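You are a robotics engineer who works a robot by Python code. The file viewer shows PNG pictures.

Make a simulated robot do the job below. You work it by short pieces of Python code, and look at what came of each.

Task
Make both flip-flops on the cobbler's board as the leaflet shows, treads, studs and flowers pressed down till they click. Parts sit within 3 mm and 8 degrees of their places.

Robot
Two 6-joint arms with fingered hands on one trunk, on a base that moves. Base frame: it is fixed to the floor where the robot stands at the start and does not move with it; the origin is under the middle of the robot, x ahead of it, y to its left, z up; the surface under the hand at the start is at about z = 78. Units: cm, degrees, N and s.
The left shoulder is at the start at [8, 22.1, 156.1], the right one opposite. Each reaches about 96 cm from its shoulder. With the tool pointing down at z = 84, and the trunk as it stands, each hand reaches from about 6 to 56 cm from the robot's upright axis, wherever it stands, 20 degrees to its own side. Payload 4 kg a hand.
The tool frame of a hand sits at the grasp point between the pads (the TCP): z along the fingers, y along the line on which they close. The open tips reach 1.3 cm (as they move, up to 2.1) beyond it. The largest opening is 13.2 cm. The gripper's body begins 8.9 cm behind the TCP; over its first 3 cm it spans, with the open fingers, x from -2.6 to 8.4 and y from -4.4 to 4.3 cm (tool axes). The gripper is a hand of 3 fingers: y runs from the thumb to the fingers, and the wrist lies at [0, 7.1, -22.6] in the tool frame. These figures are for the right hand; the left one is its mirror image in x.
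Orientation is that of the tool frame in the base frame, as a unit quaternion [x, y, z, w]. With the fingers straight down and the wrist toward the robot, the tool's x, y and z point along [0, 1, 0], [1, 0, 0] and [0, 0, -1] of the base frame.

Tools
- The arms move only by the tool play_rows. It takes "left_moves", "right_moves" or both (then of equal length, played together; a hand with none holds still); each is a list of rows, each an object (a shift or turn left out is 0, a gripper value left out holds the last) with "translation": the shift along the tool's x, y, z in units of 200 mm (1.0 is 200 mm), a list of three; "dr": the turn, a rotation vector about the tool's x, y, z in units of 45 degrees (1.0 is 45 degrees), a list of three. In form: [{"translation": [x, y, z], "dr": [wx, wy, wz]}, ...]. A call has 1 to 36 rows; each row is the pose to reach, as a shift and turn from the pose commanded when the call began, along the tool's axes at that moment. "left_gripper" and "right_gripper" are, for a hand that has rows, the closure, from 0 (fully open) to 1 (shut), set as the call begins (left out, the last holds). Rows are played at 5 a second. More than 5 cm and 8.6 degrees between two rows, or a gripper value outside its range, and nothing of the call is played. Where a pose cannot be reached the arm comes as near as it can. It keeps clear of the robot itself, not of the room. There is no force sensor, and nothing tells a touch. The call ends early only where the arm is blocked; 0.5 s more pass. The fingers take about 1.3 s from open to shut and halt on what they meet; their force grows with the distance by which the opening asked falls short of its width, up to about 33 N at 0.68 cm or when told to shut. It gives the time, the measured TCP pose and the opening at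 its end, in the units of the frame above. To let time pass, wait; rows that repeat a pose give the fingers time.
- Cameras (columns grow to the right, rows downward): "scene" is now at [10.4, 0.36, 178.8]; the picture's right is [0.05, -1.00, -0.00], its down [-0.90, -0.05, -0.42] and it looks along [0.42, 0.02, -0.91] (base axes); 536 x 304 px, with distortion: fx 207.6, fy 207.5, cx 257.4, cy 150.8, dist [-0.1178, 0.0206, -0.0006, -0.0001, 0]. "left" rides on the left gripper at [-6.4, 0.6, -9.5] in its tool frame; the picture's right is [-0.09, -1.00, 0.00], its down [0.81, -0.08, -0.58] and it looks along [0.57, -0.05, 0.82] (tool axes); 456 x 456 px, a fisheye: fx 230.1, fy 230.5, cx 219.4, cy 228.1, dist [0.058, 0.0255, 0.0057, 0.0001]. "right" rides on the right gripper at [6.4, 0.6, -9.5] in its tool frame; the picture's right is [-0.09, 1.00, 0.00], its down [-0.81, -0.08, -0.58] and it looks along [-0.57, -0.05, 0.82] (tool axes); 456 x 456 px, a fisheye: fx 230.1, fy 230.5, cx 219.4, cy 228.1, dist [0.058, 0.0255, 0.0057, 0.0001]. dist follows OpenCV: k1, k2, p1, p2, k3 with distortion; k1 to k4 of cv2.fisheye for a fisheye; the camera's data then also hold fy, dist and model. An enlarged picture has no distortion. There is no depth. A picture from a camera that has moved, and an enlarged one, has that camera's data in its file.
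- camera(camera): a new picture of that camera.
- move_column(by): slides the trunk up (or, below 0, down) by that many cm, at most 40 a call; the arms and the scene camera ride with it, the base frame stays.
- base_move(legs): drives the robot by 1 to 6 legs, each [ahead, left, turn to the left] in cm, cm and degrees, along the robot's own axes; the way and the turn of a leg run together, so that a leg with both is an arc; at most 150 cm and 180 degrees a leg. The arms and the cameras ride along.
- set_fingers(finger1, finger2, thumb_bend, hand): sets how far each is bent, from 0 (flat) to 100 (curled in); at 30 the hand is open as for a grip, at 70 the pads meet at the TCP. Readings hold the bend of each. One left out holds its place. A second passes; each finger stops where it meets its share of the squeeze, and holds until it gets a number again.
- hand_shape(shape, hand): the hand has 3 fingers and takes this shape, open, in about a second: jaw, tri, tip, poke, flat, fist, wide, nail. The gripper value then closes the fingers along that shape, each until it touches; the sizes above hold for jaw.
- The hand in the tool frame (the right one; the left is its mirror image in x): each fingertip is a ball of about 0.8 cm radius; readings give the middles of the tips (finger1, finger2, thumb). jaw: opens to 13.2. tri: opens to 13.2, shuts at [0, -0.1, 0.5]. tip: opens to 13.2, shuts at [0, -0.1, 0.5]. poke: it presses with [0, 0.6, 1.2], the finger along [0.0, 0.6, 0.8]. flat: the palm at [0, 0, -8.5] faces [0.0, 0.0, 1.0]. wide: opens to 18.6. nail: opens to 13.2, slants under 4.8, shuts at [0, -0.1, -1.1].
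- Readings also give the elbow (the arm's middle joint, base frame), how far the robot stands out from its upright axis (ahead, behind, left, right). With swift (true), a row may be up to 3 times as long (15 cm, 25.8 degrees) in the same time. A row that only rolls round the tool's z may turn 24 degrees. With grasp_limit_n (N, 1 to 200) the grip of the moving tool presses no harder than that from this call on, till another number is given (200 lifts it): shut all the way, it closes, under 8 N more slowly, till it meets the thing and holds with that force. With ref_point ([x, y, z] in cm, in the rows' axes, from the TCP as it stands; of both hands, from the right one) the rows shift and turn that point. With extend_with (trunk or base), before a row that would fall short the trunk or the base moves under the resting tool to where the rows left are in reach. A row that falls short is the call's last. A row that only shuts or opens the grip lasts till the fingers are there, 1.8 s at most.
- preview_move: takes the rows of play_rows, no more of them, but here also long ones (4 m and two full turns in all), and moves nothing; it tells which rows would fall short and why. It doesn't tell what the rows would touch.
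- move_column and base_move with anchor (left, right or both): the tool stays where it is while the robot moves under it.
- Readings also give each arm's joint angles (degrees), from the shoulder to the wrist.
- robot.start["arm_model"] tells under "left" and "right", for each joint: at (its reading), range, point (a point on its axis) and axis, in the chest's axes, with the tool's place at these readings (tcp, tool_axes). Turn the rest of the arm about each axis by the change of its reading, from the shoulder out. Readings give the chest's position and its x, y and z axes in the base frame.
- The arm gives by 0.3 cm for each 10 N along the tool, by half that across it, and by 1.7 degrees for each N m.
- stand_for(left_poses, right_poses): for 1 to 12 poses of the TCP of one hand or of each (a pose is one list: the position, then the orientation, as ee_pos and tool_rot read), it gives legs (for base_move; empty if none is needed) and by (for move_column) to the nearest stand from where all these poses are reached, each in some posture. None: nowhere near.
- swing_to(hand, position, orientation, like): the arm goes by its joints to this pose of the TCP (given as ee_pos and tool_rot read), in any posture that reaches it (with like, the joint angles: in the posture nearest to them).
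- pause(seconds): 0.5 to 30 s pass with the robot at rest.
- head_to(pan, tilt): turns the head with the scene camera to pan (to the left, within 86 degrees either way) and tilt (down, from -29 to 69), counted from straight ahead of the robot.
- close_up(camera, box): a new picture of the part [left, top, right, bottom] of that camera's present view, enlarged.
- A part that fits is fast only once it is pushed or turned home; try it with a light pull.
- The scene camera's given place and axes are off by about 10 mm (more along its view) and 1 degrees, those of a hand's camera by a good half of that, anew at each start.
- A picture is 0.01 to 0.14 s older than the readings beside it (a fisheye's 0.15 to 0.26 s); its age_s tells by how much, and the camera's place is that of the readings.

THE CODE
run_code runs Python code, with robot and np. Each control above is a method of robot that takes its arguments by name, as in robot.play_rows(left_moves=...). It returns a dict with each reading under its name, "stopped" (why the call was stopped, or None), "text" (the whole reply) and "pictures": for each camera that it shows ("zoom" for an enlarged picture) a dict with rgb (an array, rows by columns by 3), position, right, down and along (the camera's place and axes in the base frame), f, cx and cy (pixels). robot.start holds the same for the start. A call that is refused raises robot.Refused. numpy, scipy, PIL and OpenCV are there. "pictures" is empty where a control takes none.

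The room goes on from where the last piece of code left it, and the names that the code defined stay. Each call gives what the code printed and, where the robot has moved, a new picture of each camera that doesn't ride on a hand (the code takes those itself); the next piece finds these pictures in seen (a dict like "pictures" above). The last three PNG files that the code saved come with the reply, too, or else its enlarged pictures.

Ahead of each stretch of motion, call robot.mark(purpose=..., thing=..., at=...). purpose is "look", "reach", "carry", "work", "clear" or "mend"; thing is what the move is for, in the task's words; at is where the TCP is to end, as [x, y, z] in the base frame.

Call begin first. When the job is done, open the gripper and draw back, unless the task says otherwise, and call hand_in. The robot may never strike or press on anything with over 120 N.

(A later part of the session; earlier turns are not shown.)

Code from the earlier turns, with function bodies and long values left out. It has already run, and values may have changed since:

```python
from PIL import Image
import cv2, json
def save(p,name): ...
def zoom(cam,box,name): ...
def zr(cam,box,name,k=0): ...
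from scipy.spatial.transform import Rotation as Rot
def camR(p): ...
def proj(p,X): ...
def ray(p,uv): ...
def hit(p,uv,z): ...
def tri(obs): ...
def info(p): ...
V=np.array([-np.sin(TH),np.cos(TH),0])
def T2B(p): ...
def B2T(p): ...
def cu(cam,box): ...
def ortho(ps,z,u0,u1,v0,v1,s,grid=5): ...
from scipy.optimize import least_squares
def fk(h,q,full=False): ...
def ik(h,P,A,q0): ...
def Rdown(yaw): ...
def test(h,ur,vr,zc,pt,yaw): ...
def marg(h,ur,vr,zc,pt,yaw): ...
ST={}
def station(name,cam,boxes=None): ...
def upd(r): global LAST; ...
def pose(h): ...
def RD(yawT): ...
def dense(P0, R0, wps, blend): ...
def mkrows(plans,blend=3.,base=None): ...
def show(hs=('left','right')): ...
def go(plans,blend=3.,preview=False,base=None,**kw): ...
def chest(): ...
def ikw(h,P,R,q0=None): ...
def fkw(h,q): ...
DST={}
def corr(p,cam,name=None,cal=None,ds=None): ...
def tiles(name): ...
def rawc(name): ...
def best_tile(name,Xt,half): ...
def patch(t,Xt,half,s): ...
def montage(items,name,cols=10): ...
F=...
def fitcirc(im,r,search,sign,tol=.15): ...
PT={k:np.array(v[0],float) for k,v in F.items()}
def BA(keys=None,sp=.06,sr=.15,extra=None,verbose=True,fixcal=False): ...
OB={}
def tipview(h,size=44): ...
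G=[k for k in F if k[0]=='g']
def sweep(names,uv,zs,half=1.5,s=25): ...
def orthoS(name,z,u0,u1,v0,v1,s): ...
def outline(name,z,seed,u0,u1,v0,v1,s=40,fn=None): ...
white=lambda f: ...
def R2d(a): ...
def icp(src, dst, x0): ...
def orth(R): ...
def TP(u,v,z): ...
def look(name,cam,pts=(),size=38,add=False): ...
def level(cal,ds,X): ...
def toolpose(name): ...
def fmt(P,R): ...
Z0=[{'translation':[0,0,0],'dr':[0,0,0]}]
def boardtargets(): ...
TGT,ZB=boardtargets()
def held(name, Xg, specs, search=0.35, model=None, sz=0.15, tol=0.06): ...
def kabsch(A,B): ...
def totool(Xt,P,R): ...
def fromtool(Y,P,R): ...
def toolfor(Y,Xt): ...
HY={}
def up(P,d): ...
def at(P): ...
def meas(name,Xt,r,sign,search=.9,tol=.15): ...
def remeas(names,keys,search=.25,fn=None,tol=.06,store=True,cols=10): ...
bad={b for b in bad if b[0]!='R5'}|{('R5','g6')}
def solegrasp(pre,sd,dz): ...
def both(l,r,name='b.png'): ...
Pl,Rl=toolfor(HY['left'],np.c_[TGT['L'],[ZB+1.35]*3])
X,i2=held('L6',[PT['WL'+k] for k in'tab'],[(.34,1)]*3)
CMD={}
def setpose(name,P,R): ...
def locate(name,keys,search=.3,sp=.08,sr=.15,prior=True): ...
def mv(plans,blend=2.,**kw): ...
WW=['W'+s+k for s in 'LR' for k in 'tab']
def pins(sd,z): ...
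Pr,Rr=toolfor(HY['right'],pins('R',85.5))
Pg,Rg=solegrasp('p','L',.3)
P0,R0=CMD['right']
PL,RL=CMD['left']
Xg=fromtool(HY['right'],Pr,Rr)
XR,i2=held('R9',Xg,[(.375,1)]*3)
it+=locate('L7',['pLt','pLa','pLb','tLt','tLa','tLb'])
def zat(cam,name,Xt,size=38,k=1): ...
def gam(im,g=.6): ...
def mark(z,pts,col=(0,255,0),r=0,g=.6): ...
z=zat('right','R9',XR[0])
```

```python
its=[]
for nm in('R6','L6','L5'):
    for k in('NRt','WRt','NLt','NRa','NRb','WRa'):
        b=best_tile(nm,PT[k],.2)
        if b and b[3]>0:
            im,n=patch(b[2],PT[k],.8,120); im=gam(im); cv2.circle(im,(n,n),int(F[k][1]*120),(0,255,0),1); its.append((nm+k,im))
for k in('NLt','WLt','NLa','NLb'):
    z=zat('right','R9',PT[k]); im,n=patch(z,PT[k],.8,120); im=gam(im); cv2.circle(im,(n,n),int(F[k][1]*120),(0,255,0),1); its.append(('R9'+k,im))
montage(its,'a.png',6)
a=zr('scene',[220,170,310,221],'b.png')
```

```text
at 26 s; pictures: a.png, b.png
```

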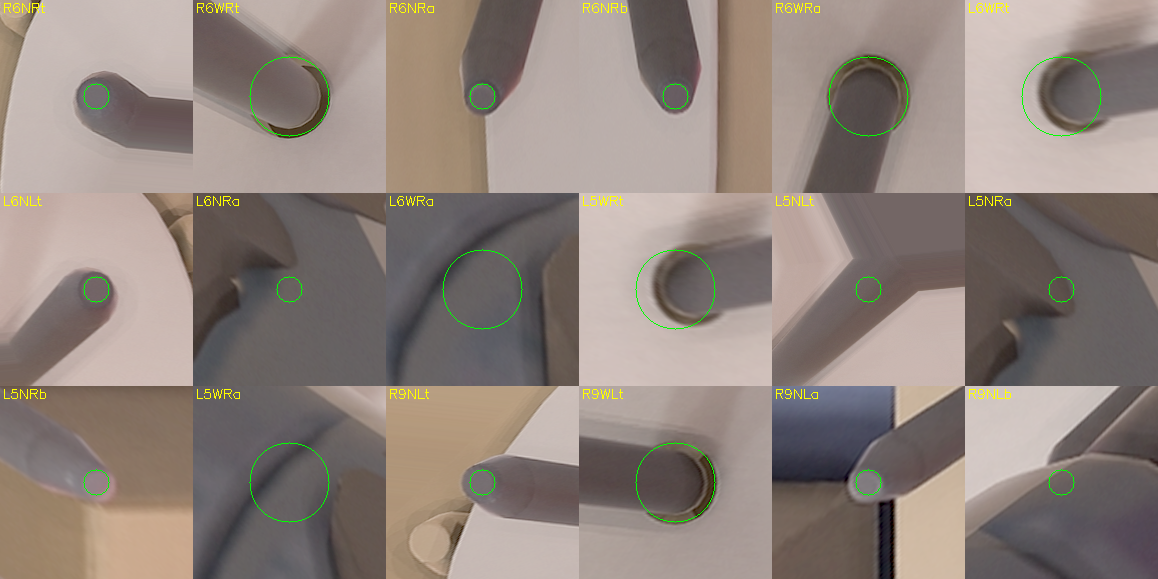

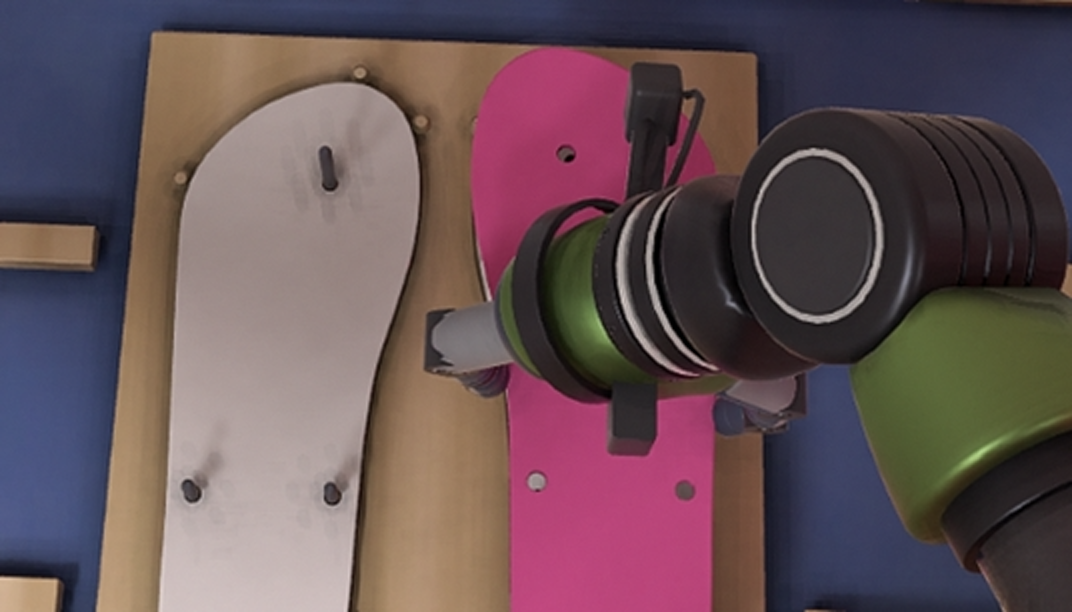

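```python
def setpins(sd,xy):
    ref=np.array([PT['w'+sd+k] for k in 'tab'])*[1,1,0]; R,t=kabsch(ref,np.c_[xy,[0,0,0]]); X=ref@R.T+t
    for k,x in zip('tab',X):
        PT['W'+sd+k]=np.r_[x[:2],79.81]; PT['N'+sd+k]=PT['W'+sd+k]+[0,0,4.75 if k=='t' else 2.14]
    print(sd,X[:,:2].round(2).tolist())
setpins('R',[[59.90,-26.79],[47.26,-25.92],[47.15,-31.43]])
HY['right']=totool(XR,*CMD['right'])
P1,R1=toolfor(HY['right'],pins('R',85.3)); P2,_=toolfor(HY['right'],pins('R',82.85)); print(fmt(P1,R1))
robot.mark(purpose='carry',thing='right midsole',at=at(up(P2,-2.2)))
r=mv({'right':[(P1,R1,.25),(P2,R1,.7)],'left':[(Pg,Rg,.5)]},blend=.1)
Xg=fromtool(HY['right'],P2,R1)
look('R10','right',list(Xg)+G+WW+['NRt'])
it=locate('R10',['g1','g2','g3','g8','g9','WLt','WLa','WLb'])
XR,i2=held('R10',Xg,[(.375,1)]*3); it+=i2
print('err',(XR-pins('R',82.85)).round(2))
montage(it,'a.png'); save(ST['R10']['raw'],'b.png')
ims=[mark(zat('right','R10',PT['NRt']),[PT['NRt']],r=.11,g=.45)]+[mark(zat('right','R10',XR[i]),[PT['NR'+k]],r=.11,g=.45) for i,k in enumerate('tab')]
Image.fromarray(np.vstack([np.hstack(ims[:2]),np.hstack(ims[2:])])).save('c.png')
```

```text
R [[59.89, -26.79], [47.27, -25.92], [47.15, -31.43]]
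[ 51.23 -28.68  85.5 ] yaw -90.27 tilt [0.79 0.17]
7 rows
right T [ 51.18 -28.61  83.07] yaw -90.16 z [ 1.650e-02  6.000e-04 -9.999e-01] open 7.45 q [-24.5, -17.7, 0.0, 90.9, 41.8, -61.1, 96.7] tips [[1.25, 4.62, 0.49], [-1.21, 4.49, 0.47], [0.03, -4.69, 0.41]]
left T [52.86 10.89 80.14] yaw 91.84 z [ 8.0e-04  3.9e-03 -1.0e+00] open 9.7 q [40.4, -6.7, 0.0, 76.1, 30.5, -95.6, 47.8] tips [[-1.19, 5.61, 0.49], [1.23, 5.63, 0.46], [-0.01, -5.82, 0.41]]
t 27.5 stopped None
R10 resid {'g2': 0.005, 'g3': 0.004, 'g8': 0.006, 'g9': 0.005, 'WLt': 0.007, 'WLa': 0.004}
  ds [ 0.08 -0.08  0.04] [0.03 0.11 0.04] tool [ 51.32 -28.75  83.19] yaw -90.14 tilt [0.84 0.14]
R10 held [[59.98, -26.83, 82.98], [47.35, -26.0, 82.99], [47.25, -31.5, 82.99]] cost 0.4
err [[ 0.08 -0.04  0.13]
 [ 0.08 -0.08  0.14]
 [ 0.1  -0.07  0.14]]
at 27 s; pictures: scene, a.png, b.png, c.png
```

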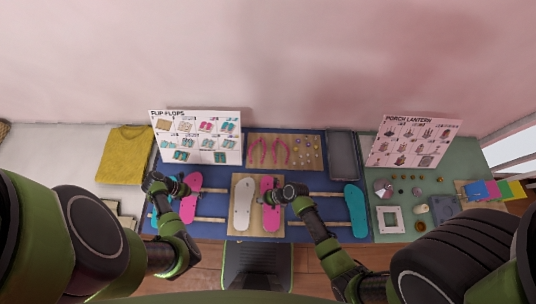

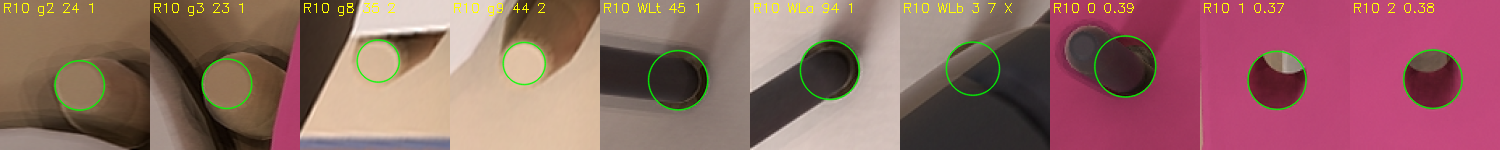

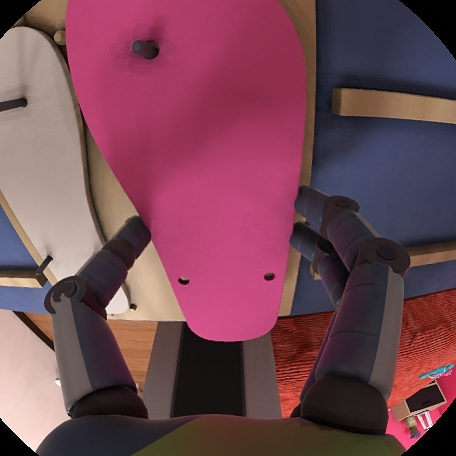

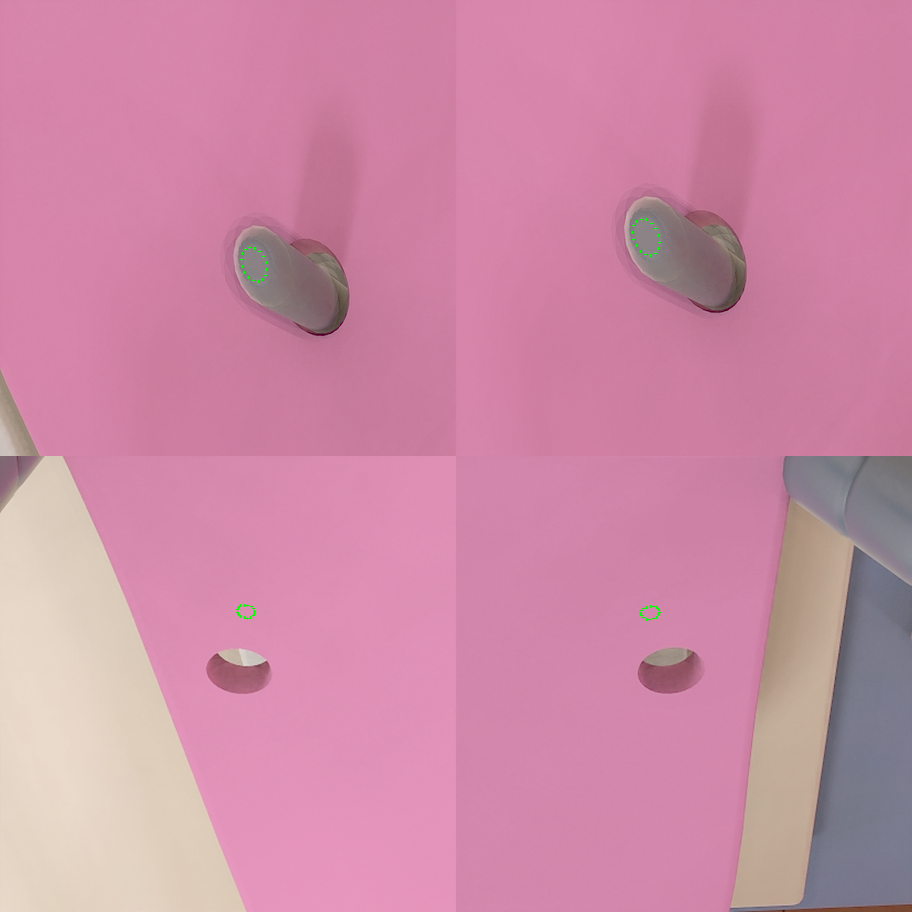

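```python
HY['right']=totool(XR,*CMD['right'])
P1,R1=toolfor(HY['right'],pins('R',82.75)); P2,_=toolfor(HY['right'],pins('R',80.7)); print(fmt(P2,R1))
robot.mark(purpose='carry',thing='right midsole',at=at(P2))
r=mv({'right':[(P1,R1,.4),(P2,R1,.7)]},blend=.1)
look('R11','right',list(fromtool(HY['right'],P2,R1))+['NRt','NRa','NRb','g3','g9'])
ims=[mark(zat('right','R11',PT['NR'+k]),[PT['NR'+k]],r=.11,g=.45) for k in 'tab']
Image.fromarray(np.hstack(ims)).save('c.png')
```

```text
[ 51.22 -28.68  80.9 ] yaw -90.31 tilt [0.89 0.13]
6 rows
right T [ 51.11 -28.5   80.74] yaw -90.16 z [ 1.650e-02  6.000e-04 -9.999e-01] open 7.44 q [-24.9, -16.3, 0.0, 85.6, 43.3, -58.0, 94.0] tips [[1.25, 4.62, 0.49], [-1.21, 4.49, 0.47], [0.03, -4.69, 0.41]]
t 29.1 stopped None
at 29 s; pictures: scene, c.png
```

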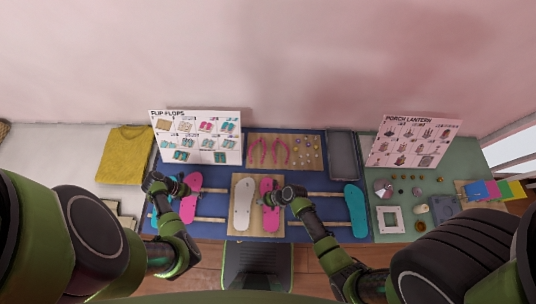

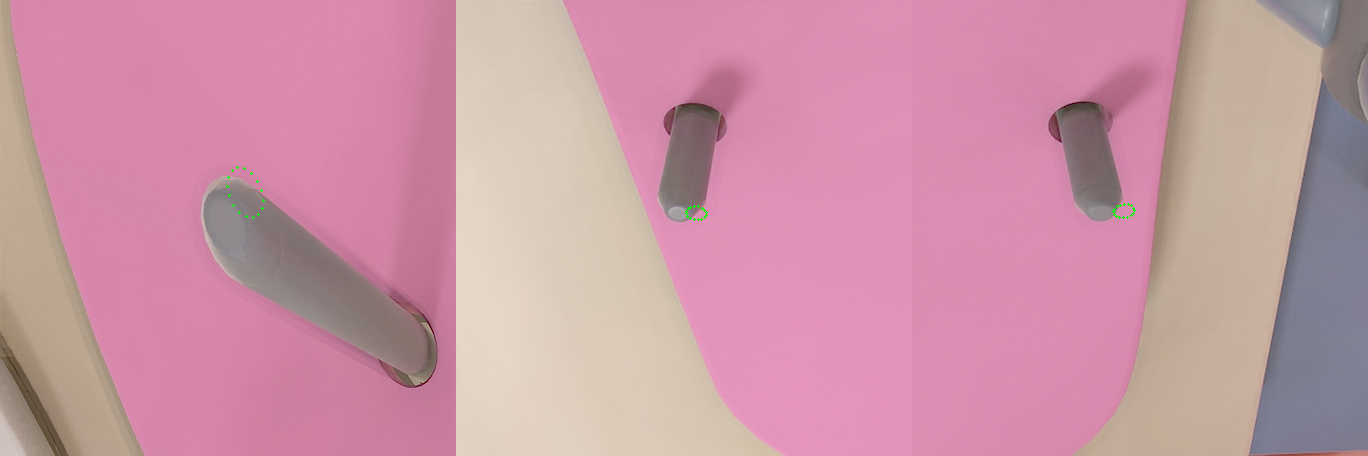

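```python
robot.mark(purpose='clear',thing='right midsole (left hand grips the left midsole)',at=at(P2))
r=upd(robot.play_rows(left_moves=Z0,right_moves=Z0,left_gripper=1,right_gripper=.26,grasp_limit_n=12)); show()
NN=['N'+s+k for s in 'LR' for k in 'tab']
look('R12','right',list(pins('R',80.31))+G+NN+WW)
it=locate('R12',G+['WLt','WLa','WLb'])
XR,i2=held('R12',pins('R',80.31),[(.375,1)]*3); it+=i2
def tips(name,keys,search=.18):
    out=[]; its=[]
    for k in keys:
        m=meas(name,PT[k],.11,-1,search=search,tol=.08)
        if m: print(name,k,(m['X']-PT[k]).round(2)[:2],'c %.1f'%m['c'],end='; '); its.append((name+k,gam(m['vis']))); out.append(m['X'])
    print(); return out,its
_,i2=tips('R12',['NRt','NRa','NRb']); it+=i2
look('L8','left',['pLt','pLa','pLb','tLt','tLa'])
it+=locate('L8',['tLt','tLa'])
XL,i2=held('L8',[PT['pL'+k] for k in'tab'],[(.335,1)]*3,search=.45); it+=i2
HY['left']=totool(XL,*CMD['left']); print(HY['left'].round(2))
montage(it,'a.png'); both('L8','R12')
```

```text
left T [52.85 10.88 80.14] yaw 91.84 z [ 8.0e-04  3.9e-03 -1.0e+00] open 7.58 q [40.4, -6.7, 0.0, 76.1, 30.5, -95.6, 47.8] tips [[-1.24, 4.65, 0.49], [1.24, 4.6, 0.49], [-0.02, -4.57, 0.38]]
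right T [ 51.11 -28.5   80.73] yaw -90.16 z [ 1.650e-02  6.000e-04 -9.999e-01] open 9.68 q [-24.9, -16.3, 0.0, 85.6, 43.3, -58.0, 93.9] tips [[1.23, 5.78, 0.45], [-1.19, 5.55, 0.44], [-0.01, -5.79, 0.37]]
t 30.7 stopped None
R12 resid {'g1': 0.006, 'g2': 0.003, 'g3': 0.003, 'g4': 0.005, 'g9': 0.002, 'WLt': 0.013, 'WLa': 0.003}
  ds [ 0.1  -0.13 -0.02] [-0.01 -0.    0.01] tool [ 51.17 -28.61  80.75] yaw -90.24 tilt [0.9  0.09]
R12 held [[59.82, -26.74, 80.24], [47.2, -25.87, 80.23], [47.08, -31.38, 80.24]] cost 0.1
R12 NRt [-0.06  0.05] c 6.1; R12 NRa [-0.07  0.05] c 29.4; R12 NRb [-0.1   0.04] c 5.7; 
L8 resid {'tLt': 0.005, 'tLa': 0.005}
  ds [-0.05 -0.04  0.  ] [-0.08  0.02 -0.05] tool [52.93 10.96 80.01] yaw 91.80 tilt [-0.08  0.09]
L8 held [[61.47, 9.55, 79.76], [48.58, 13.74, 79.68], [48.89, 8.23, 79.71]] cost 0.0
[[-8.49 -1.68  0.24]
 [ 4.26  2.91  0.34]
 [ 4.12 -2.61  0.3 ]]
at 31 s; pictures: scene, a.png, b.png
```

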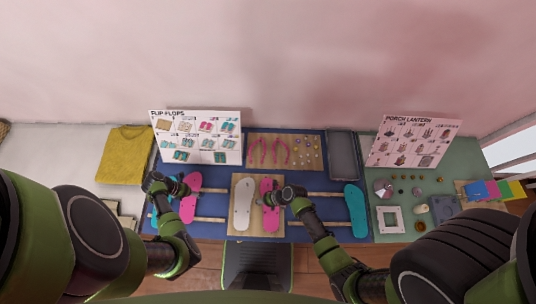

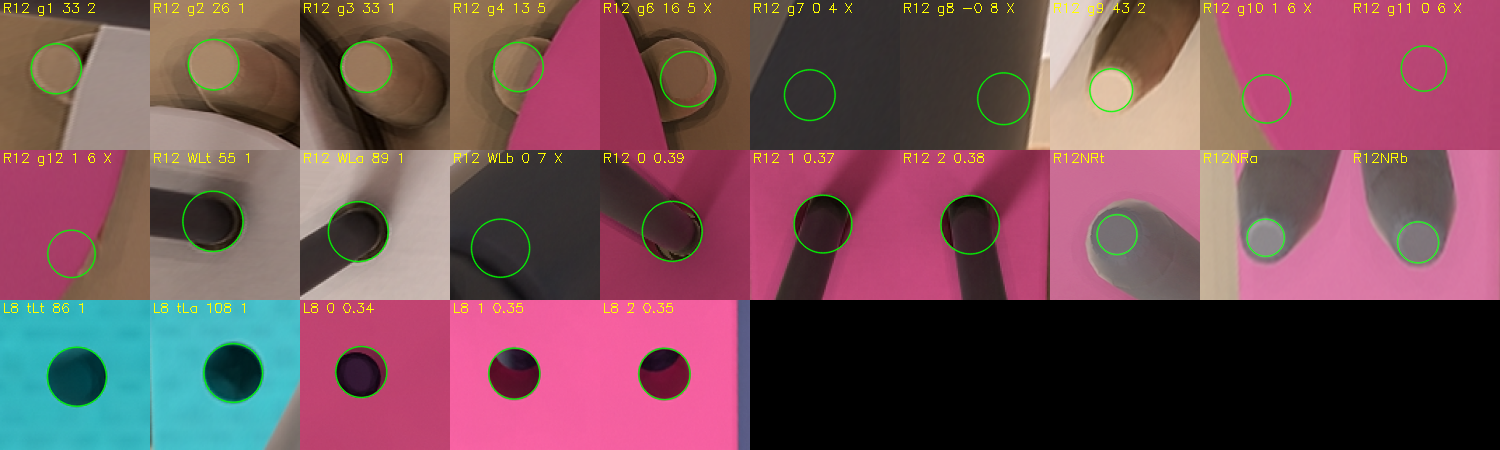

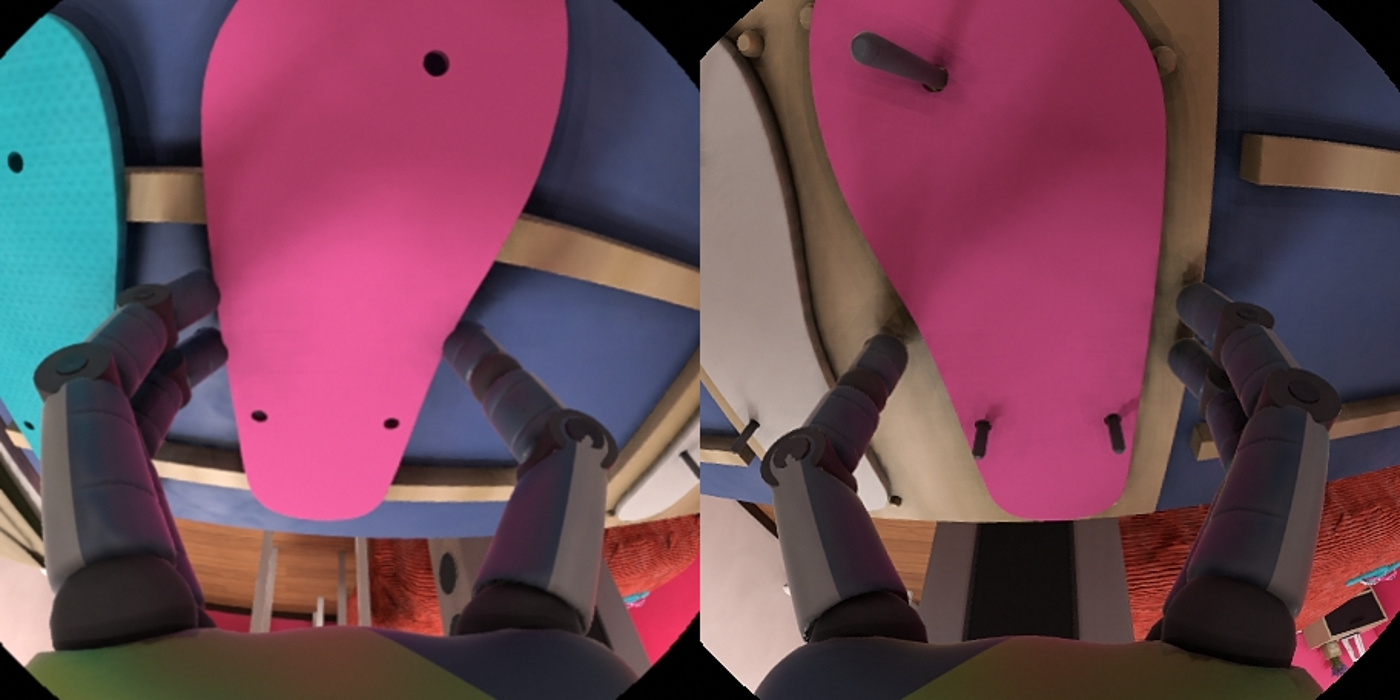

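```python
setpins('R',[[59.83,-26.74],[47.2,-25.87],[47.07,-31.39]])
ims=[ortho([rawc(n)]+sorted(tiles(n),key=lambda t:t['f']),78.0,32,64,-84,-64,22,grid=2) for n in('R0','S1','R2')]
Image.fromarray(gam(np.hstack(ims),.7)).save('a.png')
Pg,Rg=solegrasp('t','R',.12); print(fmt(Pg,Rg))
P0,R0=CMD['right']
print(ikw('right',up(Pg,3.5),Rg)[0].round(1),ikw('right',Pg,Rg)[0].round(1))
```

```text
R [[59.82, -26.74], [47.2, -25.87], [47.08, -31.38]]
[ 49.37 -69.84  80.11] yaw -89.79 tilt [0. 0.]
[  55.9    2.8    0.    71.9   21.7 -108.5   33.9] [  55.9    5.5    0.    62.2   21.  -102.    31.3]
at 31 s; pictures: a.png
```

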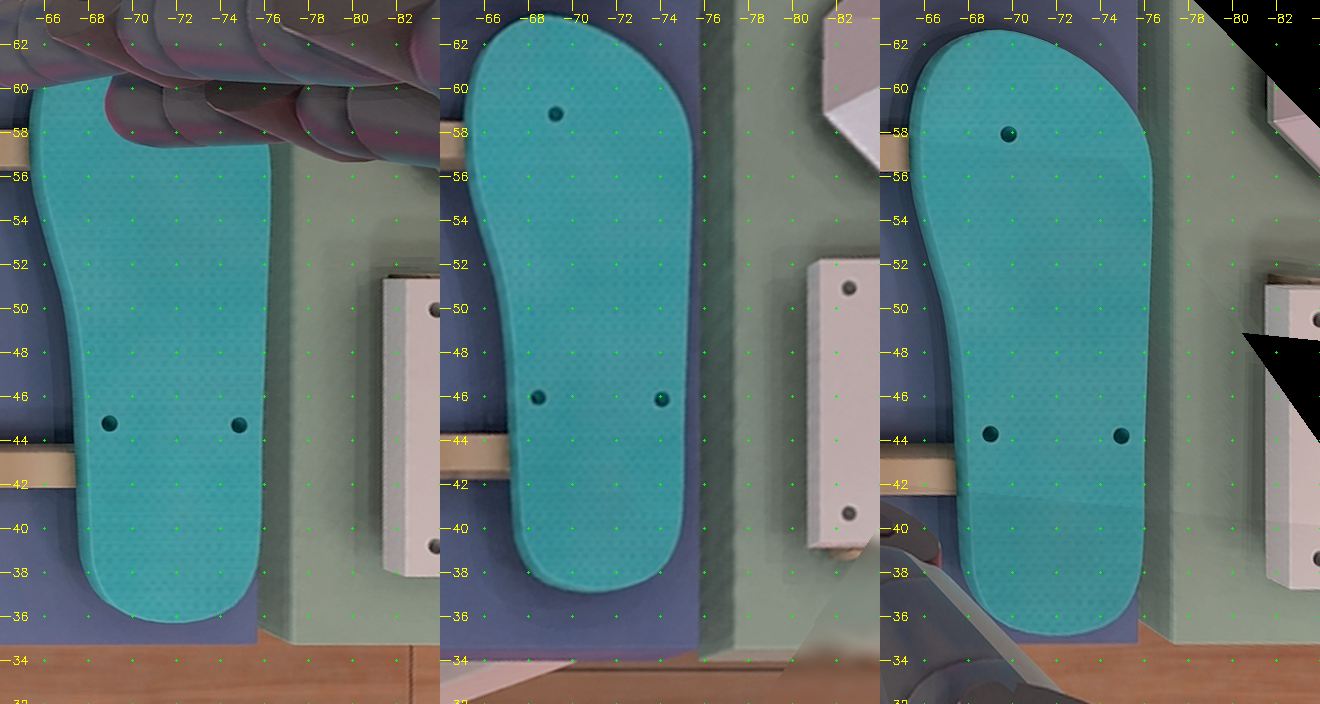

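```python
Pl,Rl=toolfor(HY['left'],pins('L',85.55)); print(fmt(Pl,Rl))
PL,RL=CMD['left']
robot.mark(purpose='carry',thing='left midsole (right hand on its way to the right tread)',at=at(up(Pl,-4.8)))
r=mv({'left':[(up(PL,4)-V*1,RL,2),(up(Pl,1.4)+V*8,Rl,4.),(up(Pl,1.2),Rl,2.5),(Pl,Rl,1.)],'right':[(up(P0,3.2),R0,2),(up(Pg,3.4),Rg,4.2),(Pg,Rg,1.5)]})
Xg=fromtool(HY['left'],Pl,Rl)
LM=G+['NRt','NRa','NRb']
look('L9','left',list(Xg)+LM)
it=locate('L9',LM)
XL,i2=held('L9',Xg,[(.335,1)]*3); it+=i2
print('err',(XL-pins('L',85.55)).round(2))
look('R13','right',['tRt','tRa','tRb'])
it+=locate('R13',['tRt','tRa','tRb'])
montage(it,'a.png'); both('L9','R13')
z=zat('left','L9',XL[0]); Image.fromarray(mark(z,[PT['NLt']],r=.11,g=.45)).resize((912,912),Image.BICUBIC).save('c.png')
```

```text
[ 51.39 -15.29  85.85] yaw 89.65 tilt [-0.33  0.41]
16 rows
left T [ 51.34 -15.35  86.05] yaw 89.73 z [-0.0094  0.004  -0.9999] open 7.5 q [-17.1, -20.5, 0.0, 98.4, 40.7, -69.9, 95.8] tips [[-1.24, 4.65, 0.49], [1.24, 4.6, 0.49], [-0.02, -4.57, 0.38]]
right T [ 49.4  -69.68  80.12] yaw -89.69 z [ 0.  0. -1.] open 9.69 q [56.3, 5.0, 0.0, 63.0, 20.9, -102.3, 30.9] tips [[1.23, 5.78, 0.45], [-1.19, 5.55, 0.44], [-0.01, -5.79, 0.37]]
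t 35.2 stopped None
L9 resid {'g5': 0.003, 'g10': 0.005}
  ds [ 0.02  0.02 -0.05] [-0.01  0.03  0.15] tool [ 51.34 -15.39  85.97] yaw 89.82 tilt [-0.51  0.3 ]
L9 held [[59.87, -17.13, 85.56], [47.13, -12.51, 85.72], [47.25, -18.02, 85.72]] cost 0.4
err [[-0.   -0.11  0.01]
 [-0.01 -0.15  0.17]
 [ 0.   -0.15  0.17]]
R13 resid {'tRt': 0.003, 'tRa': 0.004, 'tRb': 0.005}
  ds [ 0.04 -0.24 -0.03] [-0.08 -0.02  0.1 ] tool [ 49.48 -69.95  80.02] yaw -89.74 tilt [ 0.09 -0.05]
at 35 s; pictures: scene, a.png, b.png, c.png
```

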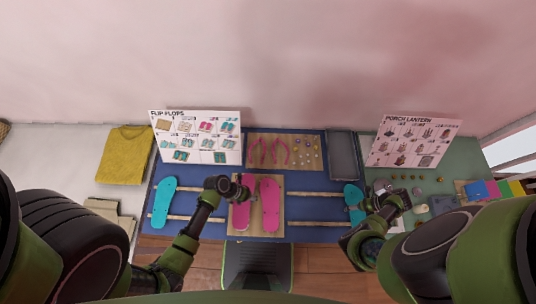

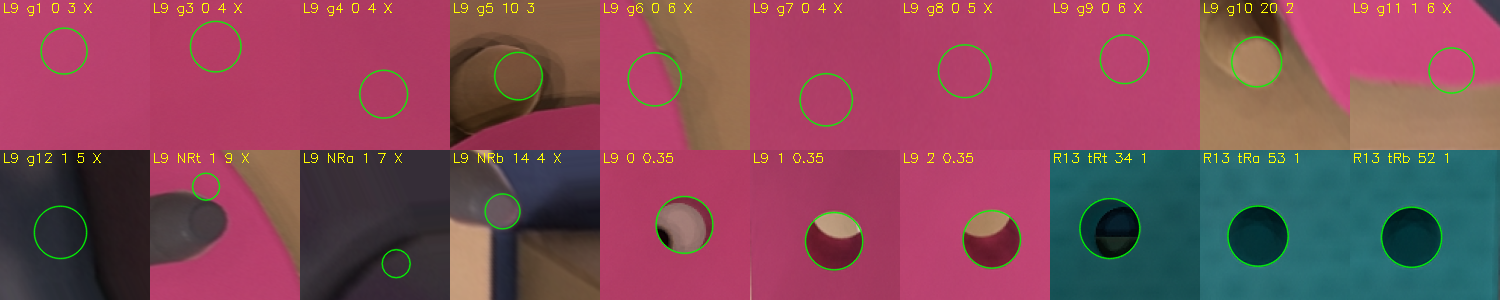

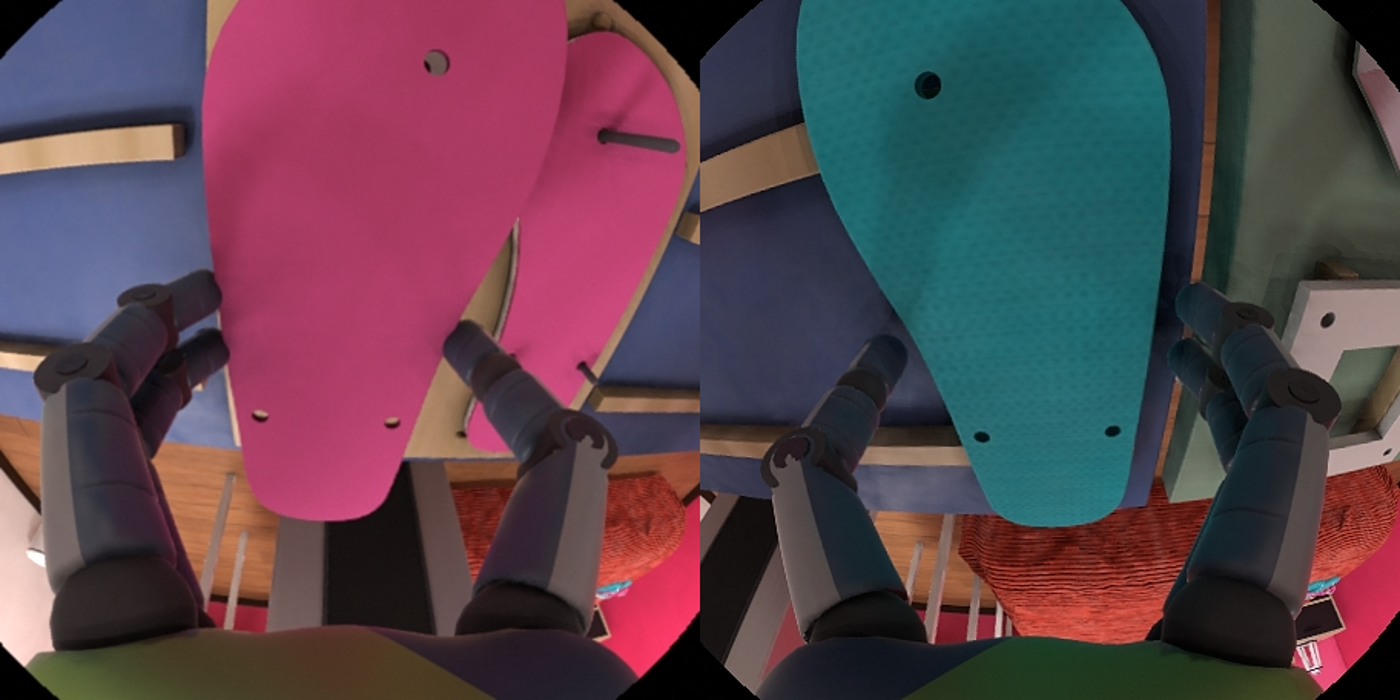

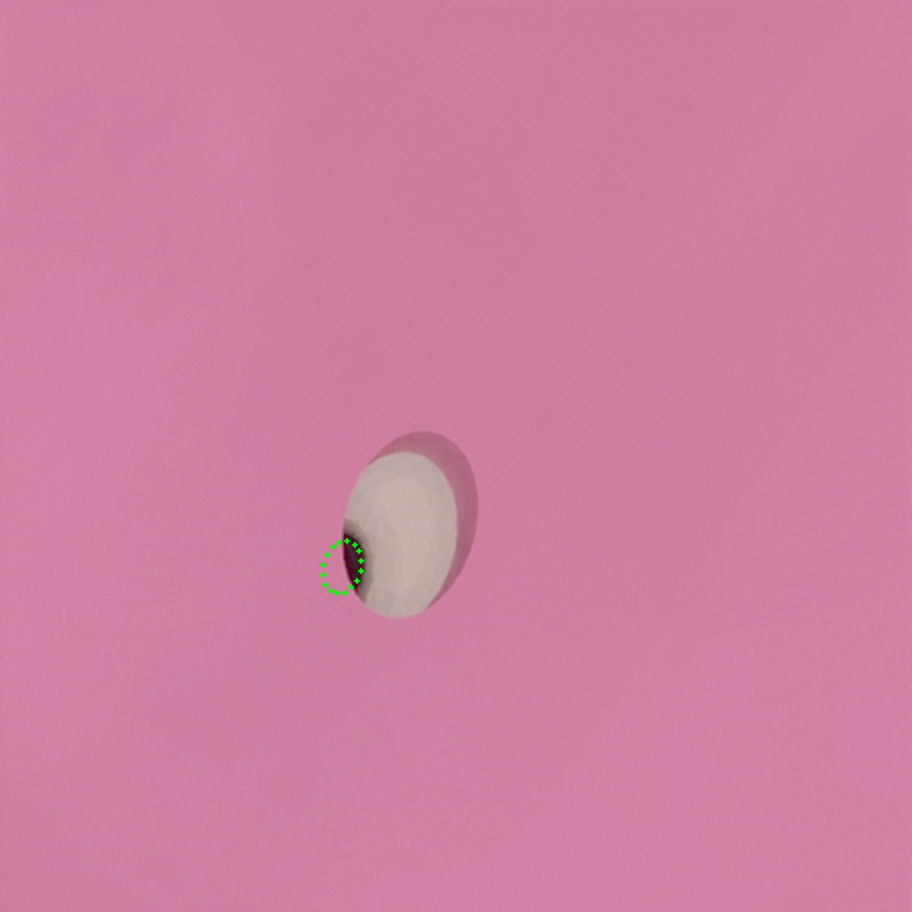

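```python
HY['left']=totool(XL,*CMD['left'])
def aim(h,X,gain=.8):
    P,R=toolfor(HY[h],X); cur=fromtool(HY[h],*CMD[h]); e=(X-cur).mean(0); e[2]=0
    return P-(1-gain)*T2B(e),R
P1,R1=aim('left',pins('L',85.4)); P2,_=aim('left',pins('L',80.7)); print(fmt(P1,R1))
robot.mark(purpose='carry',thing='left midsole',at=at(P2))
r=mv({'left':[(P1,R1,.3),(P2,R1,.7)]},blend=.1)
look('L10','left',list(fromtool(HY['left'],P2,R1))+G)
it=locate('L10',G)
XL,i2=held('L10',fromtool(HY['left'],*CMD['left']),[(.335,1)]*3); it+=i2
ims=[mark(zat('left','L10',PT['NL'+k]),[PT['NL'+k]],r=.11,g=.45) for k in 'tab']
Image.fromarray(np.hstack(ims)).save('c.png'); save(ST['L10']['raw'],'b.png')
```

```text
[ 51.34 -15.28  85.7 ] yaw 89.65 tilt [0.21 0.28]
10 rows
left T [ 51.37 -15.32  81.12] yaw 89.73 z [ 0.0056  0.007  -1.    ] open 7.5 q [-17.0, -17.9, 0.0, 87.5, 43.0, -63.2, 89.3] tips [[-1.24, 4.65, 0.49], [1.24, 4.6, 0.49], [-0.02, -4.57, 0.38]]
t 37.8 stopped None
L10 resid {'g1': 0.009, 'g4': 0.004, 'g5': 0.009, 'g10': 0.007}
  ds [ 0.02 -0.05  0.08] [-0.17  0.01 -0.12] tool [ 51.42 -15.28  80.98] yaw 89.66 tilt [0.16 0.23]
L10 held [[59.94, -17.02, 80.66], [47.21, -12.38, 80.67], [47.33, -17.9, 80.68]] cost 0.0
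at 38 s; pictures: scene, c.png, b.png
```

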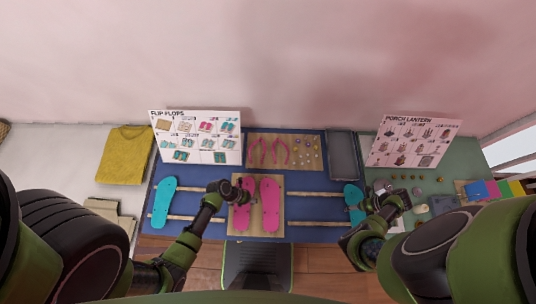

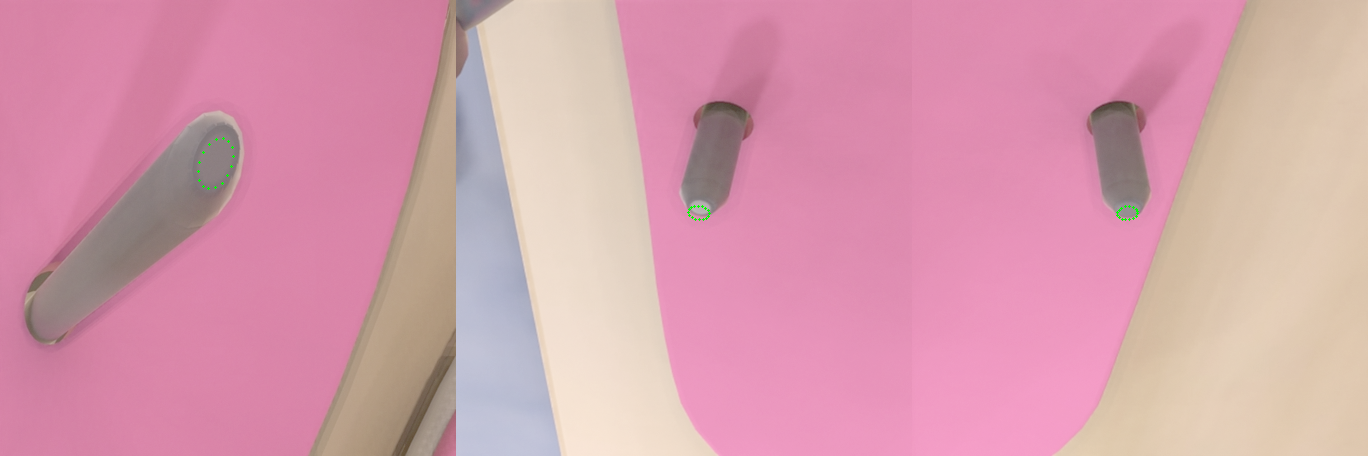

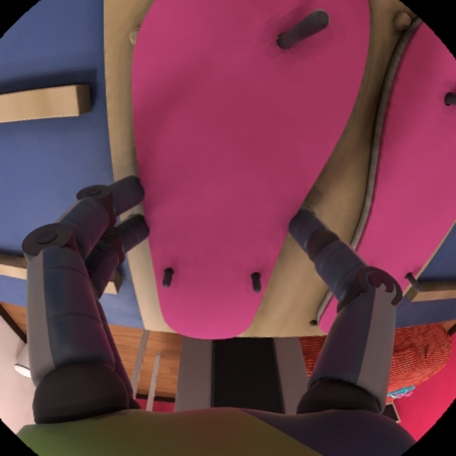

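```python
robot.mark(purpose='clear',thing='left midsole (right hand grips the right tread)',at=at(P2))
r=upd(robot.play_rows(left_moves=Z0,right_moves=Z0,left_gripper=.26,right_gripper=1,grasp_limit_n=15)); show()
look('L11','left',list(pins('L',80.25))+G+NN)
it=locate('L11',G)
XL,i2=held('L11',pins('L',80.25),[(.335,1)]*3); it+=i2
TL,i2=tips('L11',['NLt','NLa','NLb']); it+=i2
look('R14','right',['tRt','tRa','tRb'])
setpose('R14',*CMD['right'])
XR,i2=held('R14',[PT['tR'+k] for k in'tab'],[(.34,1)]*3,search=.45); it+=i2
HY['right']=totool(XR,*CMD['right']); print(HY['right'].round(2))
montage(it,'a.png'); both('L11','R14')
```

```text
left T [ 51.37 -15.31  81.12] yaw 89.73 z [ 0.0056  0.007  -1.    ] open 9.69 q [-17.0, -18.0, 0.0, 87.5, 43.0, -63.2, 89.3] tips [[-1.23, 5.73, 0.47], [1.19, 5.69, 0.47], [0.0, -5.89, 0.35]]
right T [ 49.36 -69.69  80.12] yaw -89.69 z [ 2.e-03 -4.e-04 -1.e+00] open 7.45 q [56.4, 5.0, 0.0, 63.1, 20.9, -102.3, 30.8] tips [[1.16, 4.79, 0.53], [-1.19, 4.52, 0.55], [0.03, -4.52, 0.33]]
t 39.2 stopped None
L11 resid {'g1': 0.006, 'g4': 0.004, 'g5': 0.005, 'g10': 0.003}
  ds [-0.03 -0.03  0.04] [-0.12  0.01 -0.04] tool [ 51.39 -15.24  80.93] yaw 89.75 tilt [0.19 0.28]
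L11 held [[59.89, -17.01, 80.23], [47.16, -12.36, 80.18], [47.27, -17.87, 80.19]] cost 0.1
L11 NLt [0.02 0.02] c 6.7; L11 NLa [ 0.05 -0.01] c 38.0; L11 NLb [0.04 0.  ] c 5.2; 
R14 held [[57.9, -68.09, 79.96], [45.27, -67.29, 79.96], [45.18, -72.8, 79.98]] cost 0.0
[[ 8.42 -1.82  0.07]
 [-4.2  -2.68  0.05]
 [-4.32  2.83  0.04]]
at 39 s; pictures: scene, a.png, b.png
```

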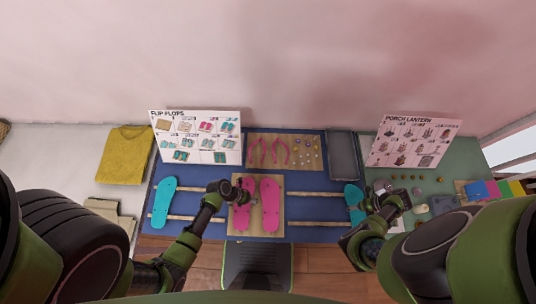

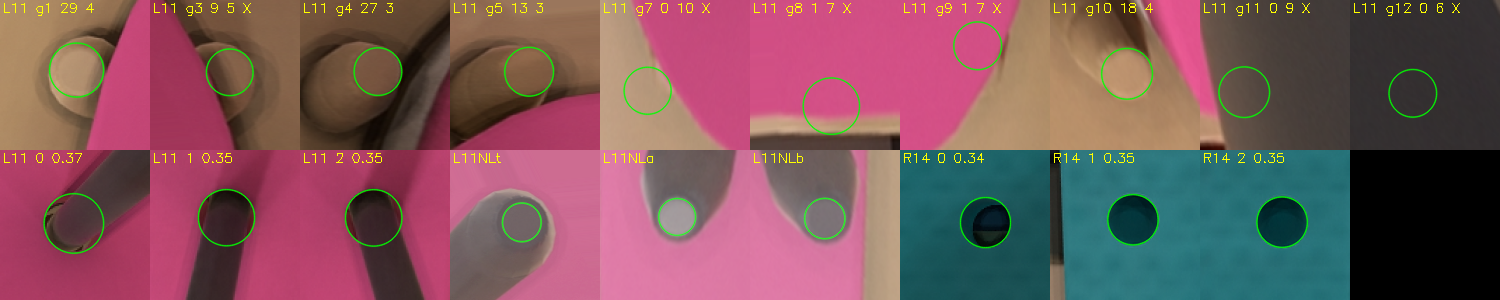

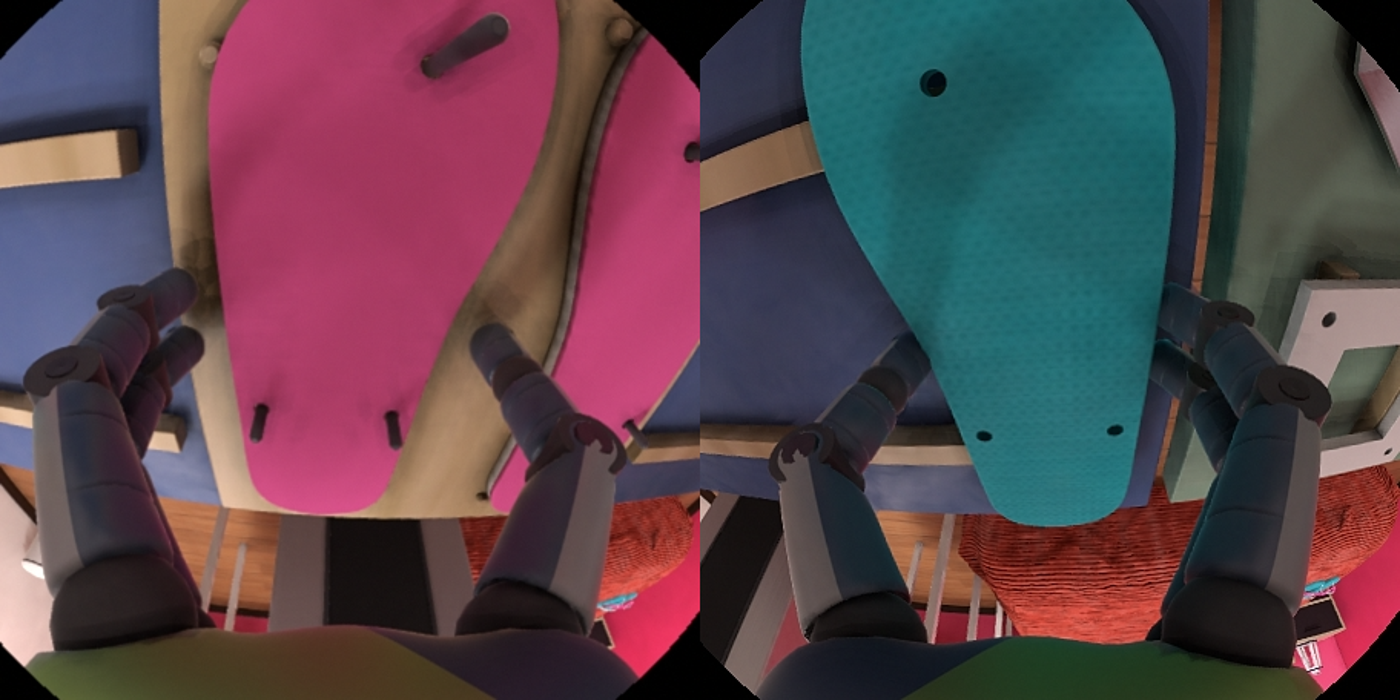

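```python
setpins('L',[[59.89,-17.01],[47.17,-12.36],[47.28,-17.87]])
Pr,Rr=toolfor(HY['right'],pins('R',85.9)); print(fmt(Pr,Rr))
Pg,Rg=solegrasp('t','L',.1); print(fmt(Pg,Rg))
P0,R0=CMD['right']; PL,RL=CMD['left']
robot.mark(purpose='carry',thing='right tread (left hand on its way to the left tread)',at=at(up(Pr,-4.8)))
r=mv({'right':[(up(P0,3)+V*.5,R0,2),(up(Pr,1.3)-V*10,Rr,4.2),(up(Pr,1.1),Rr,2.5),(Pr,Rr,1.)],'left':[(up(PL,3.2),RL,2),(up(Pg,3.4),Rg,4.2),(Pg,Rg,1.5)]})
Xg=fromtool(HY['right'],Pr,Rr)
for k,x in zip('tab',XL): PT['QL'+k]=x; F['QL'+k]=(None,.34,1)
LM=['g1','g2','g3','g7','g8','g9','NLt','NLa','QLt','QLa','QLb']
look('R15','right',list(Xg)+LM)
it=locate('R15',LM,search=.25)
XR,i2=held('R15',Xg,[(.34,1)]*3); it+=i2
print('err',(XR-pins('R',85.9)).round(2))
look('L12','left',['tLt','tLa','tLb'])
it+=locate('L12',['tLt','tLa','tLb'])
montage(it,'a.png'); both('L12','R15')
z=zat('right','R15',XR[0]); Image.fromarray(mark(z,[PT['NRt']],r=.11,g=.45)).resize((912,912),Image.BICUBIC).save('c.png')
```

```text
L [[59.9, -17.01], [47.17, -12.36], [47.28, -17.87]]
[ 51.4  -28.56  85.95] yaw -90.05 tilt [0.1 0.1]
[49.88 23.77 80.09] yaw 89.89 tilt [0. 0.]
16 rows
right T [ 51.19 -28.35  86.14] yaw -90.27 z [ 0.0028  0.0035 -1.    ] open 7.45 q [-24.8, -18.9, 0.0, 97.2, 40.4, -65.2, 101.0] tips [[1.16, 4.79, 0.53], [-1.19, 4.52, 0.55], [0.03, -4.52, 0.33]]
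left T [49.99 23.85 80.37] yaw 89.73 z [ 0.0015 -0.0024 -1.    ] open 9.7 q [58.4, 6.1, 0.0, 62.1, 20.6, -102.8, 30.3] tips [[-1.23, 5.73, 0.47], [1.19, 5.69, 0.47], [0.0, -5.89, 0.35]]
t 43.5 stopped None
R15 resid {'g2': 0.004, 'g9': 0.013, 'NLa': 0.167, 'QLt': 0.009}
  ds [0.21 0.03 0.02] [0.08 0.14 0.12] tool [ 51.31 -28.3   86.15] yaw -90.10 tilt [0.12 0.36]
R15 held [[59.8, -26.55, 86.05], [47.18, -25.64, 86.14], [47.04, -31.15, 86.1]] cost 0.9
err [[-0.02  0.2   0.15]
 [-0.02  0.23  0.24]
 [-0.04  0.23  0.2 ]]
L12 resid {'tLt': 0.003, 'tLa': 0.008, 'tLb': 0.005}
  ds [-0.04  0.05 -0.05] [ 0.02 -0.   -0.09] tool [50.02 23.94 80.2 ] yaw 89.74 tilt [0.05 0.05]
at 43 s; pictures: scene, a.png, b.png, c.png
```

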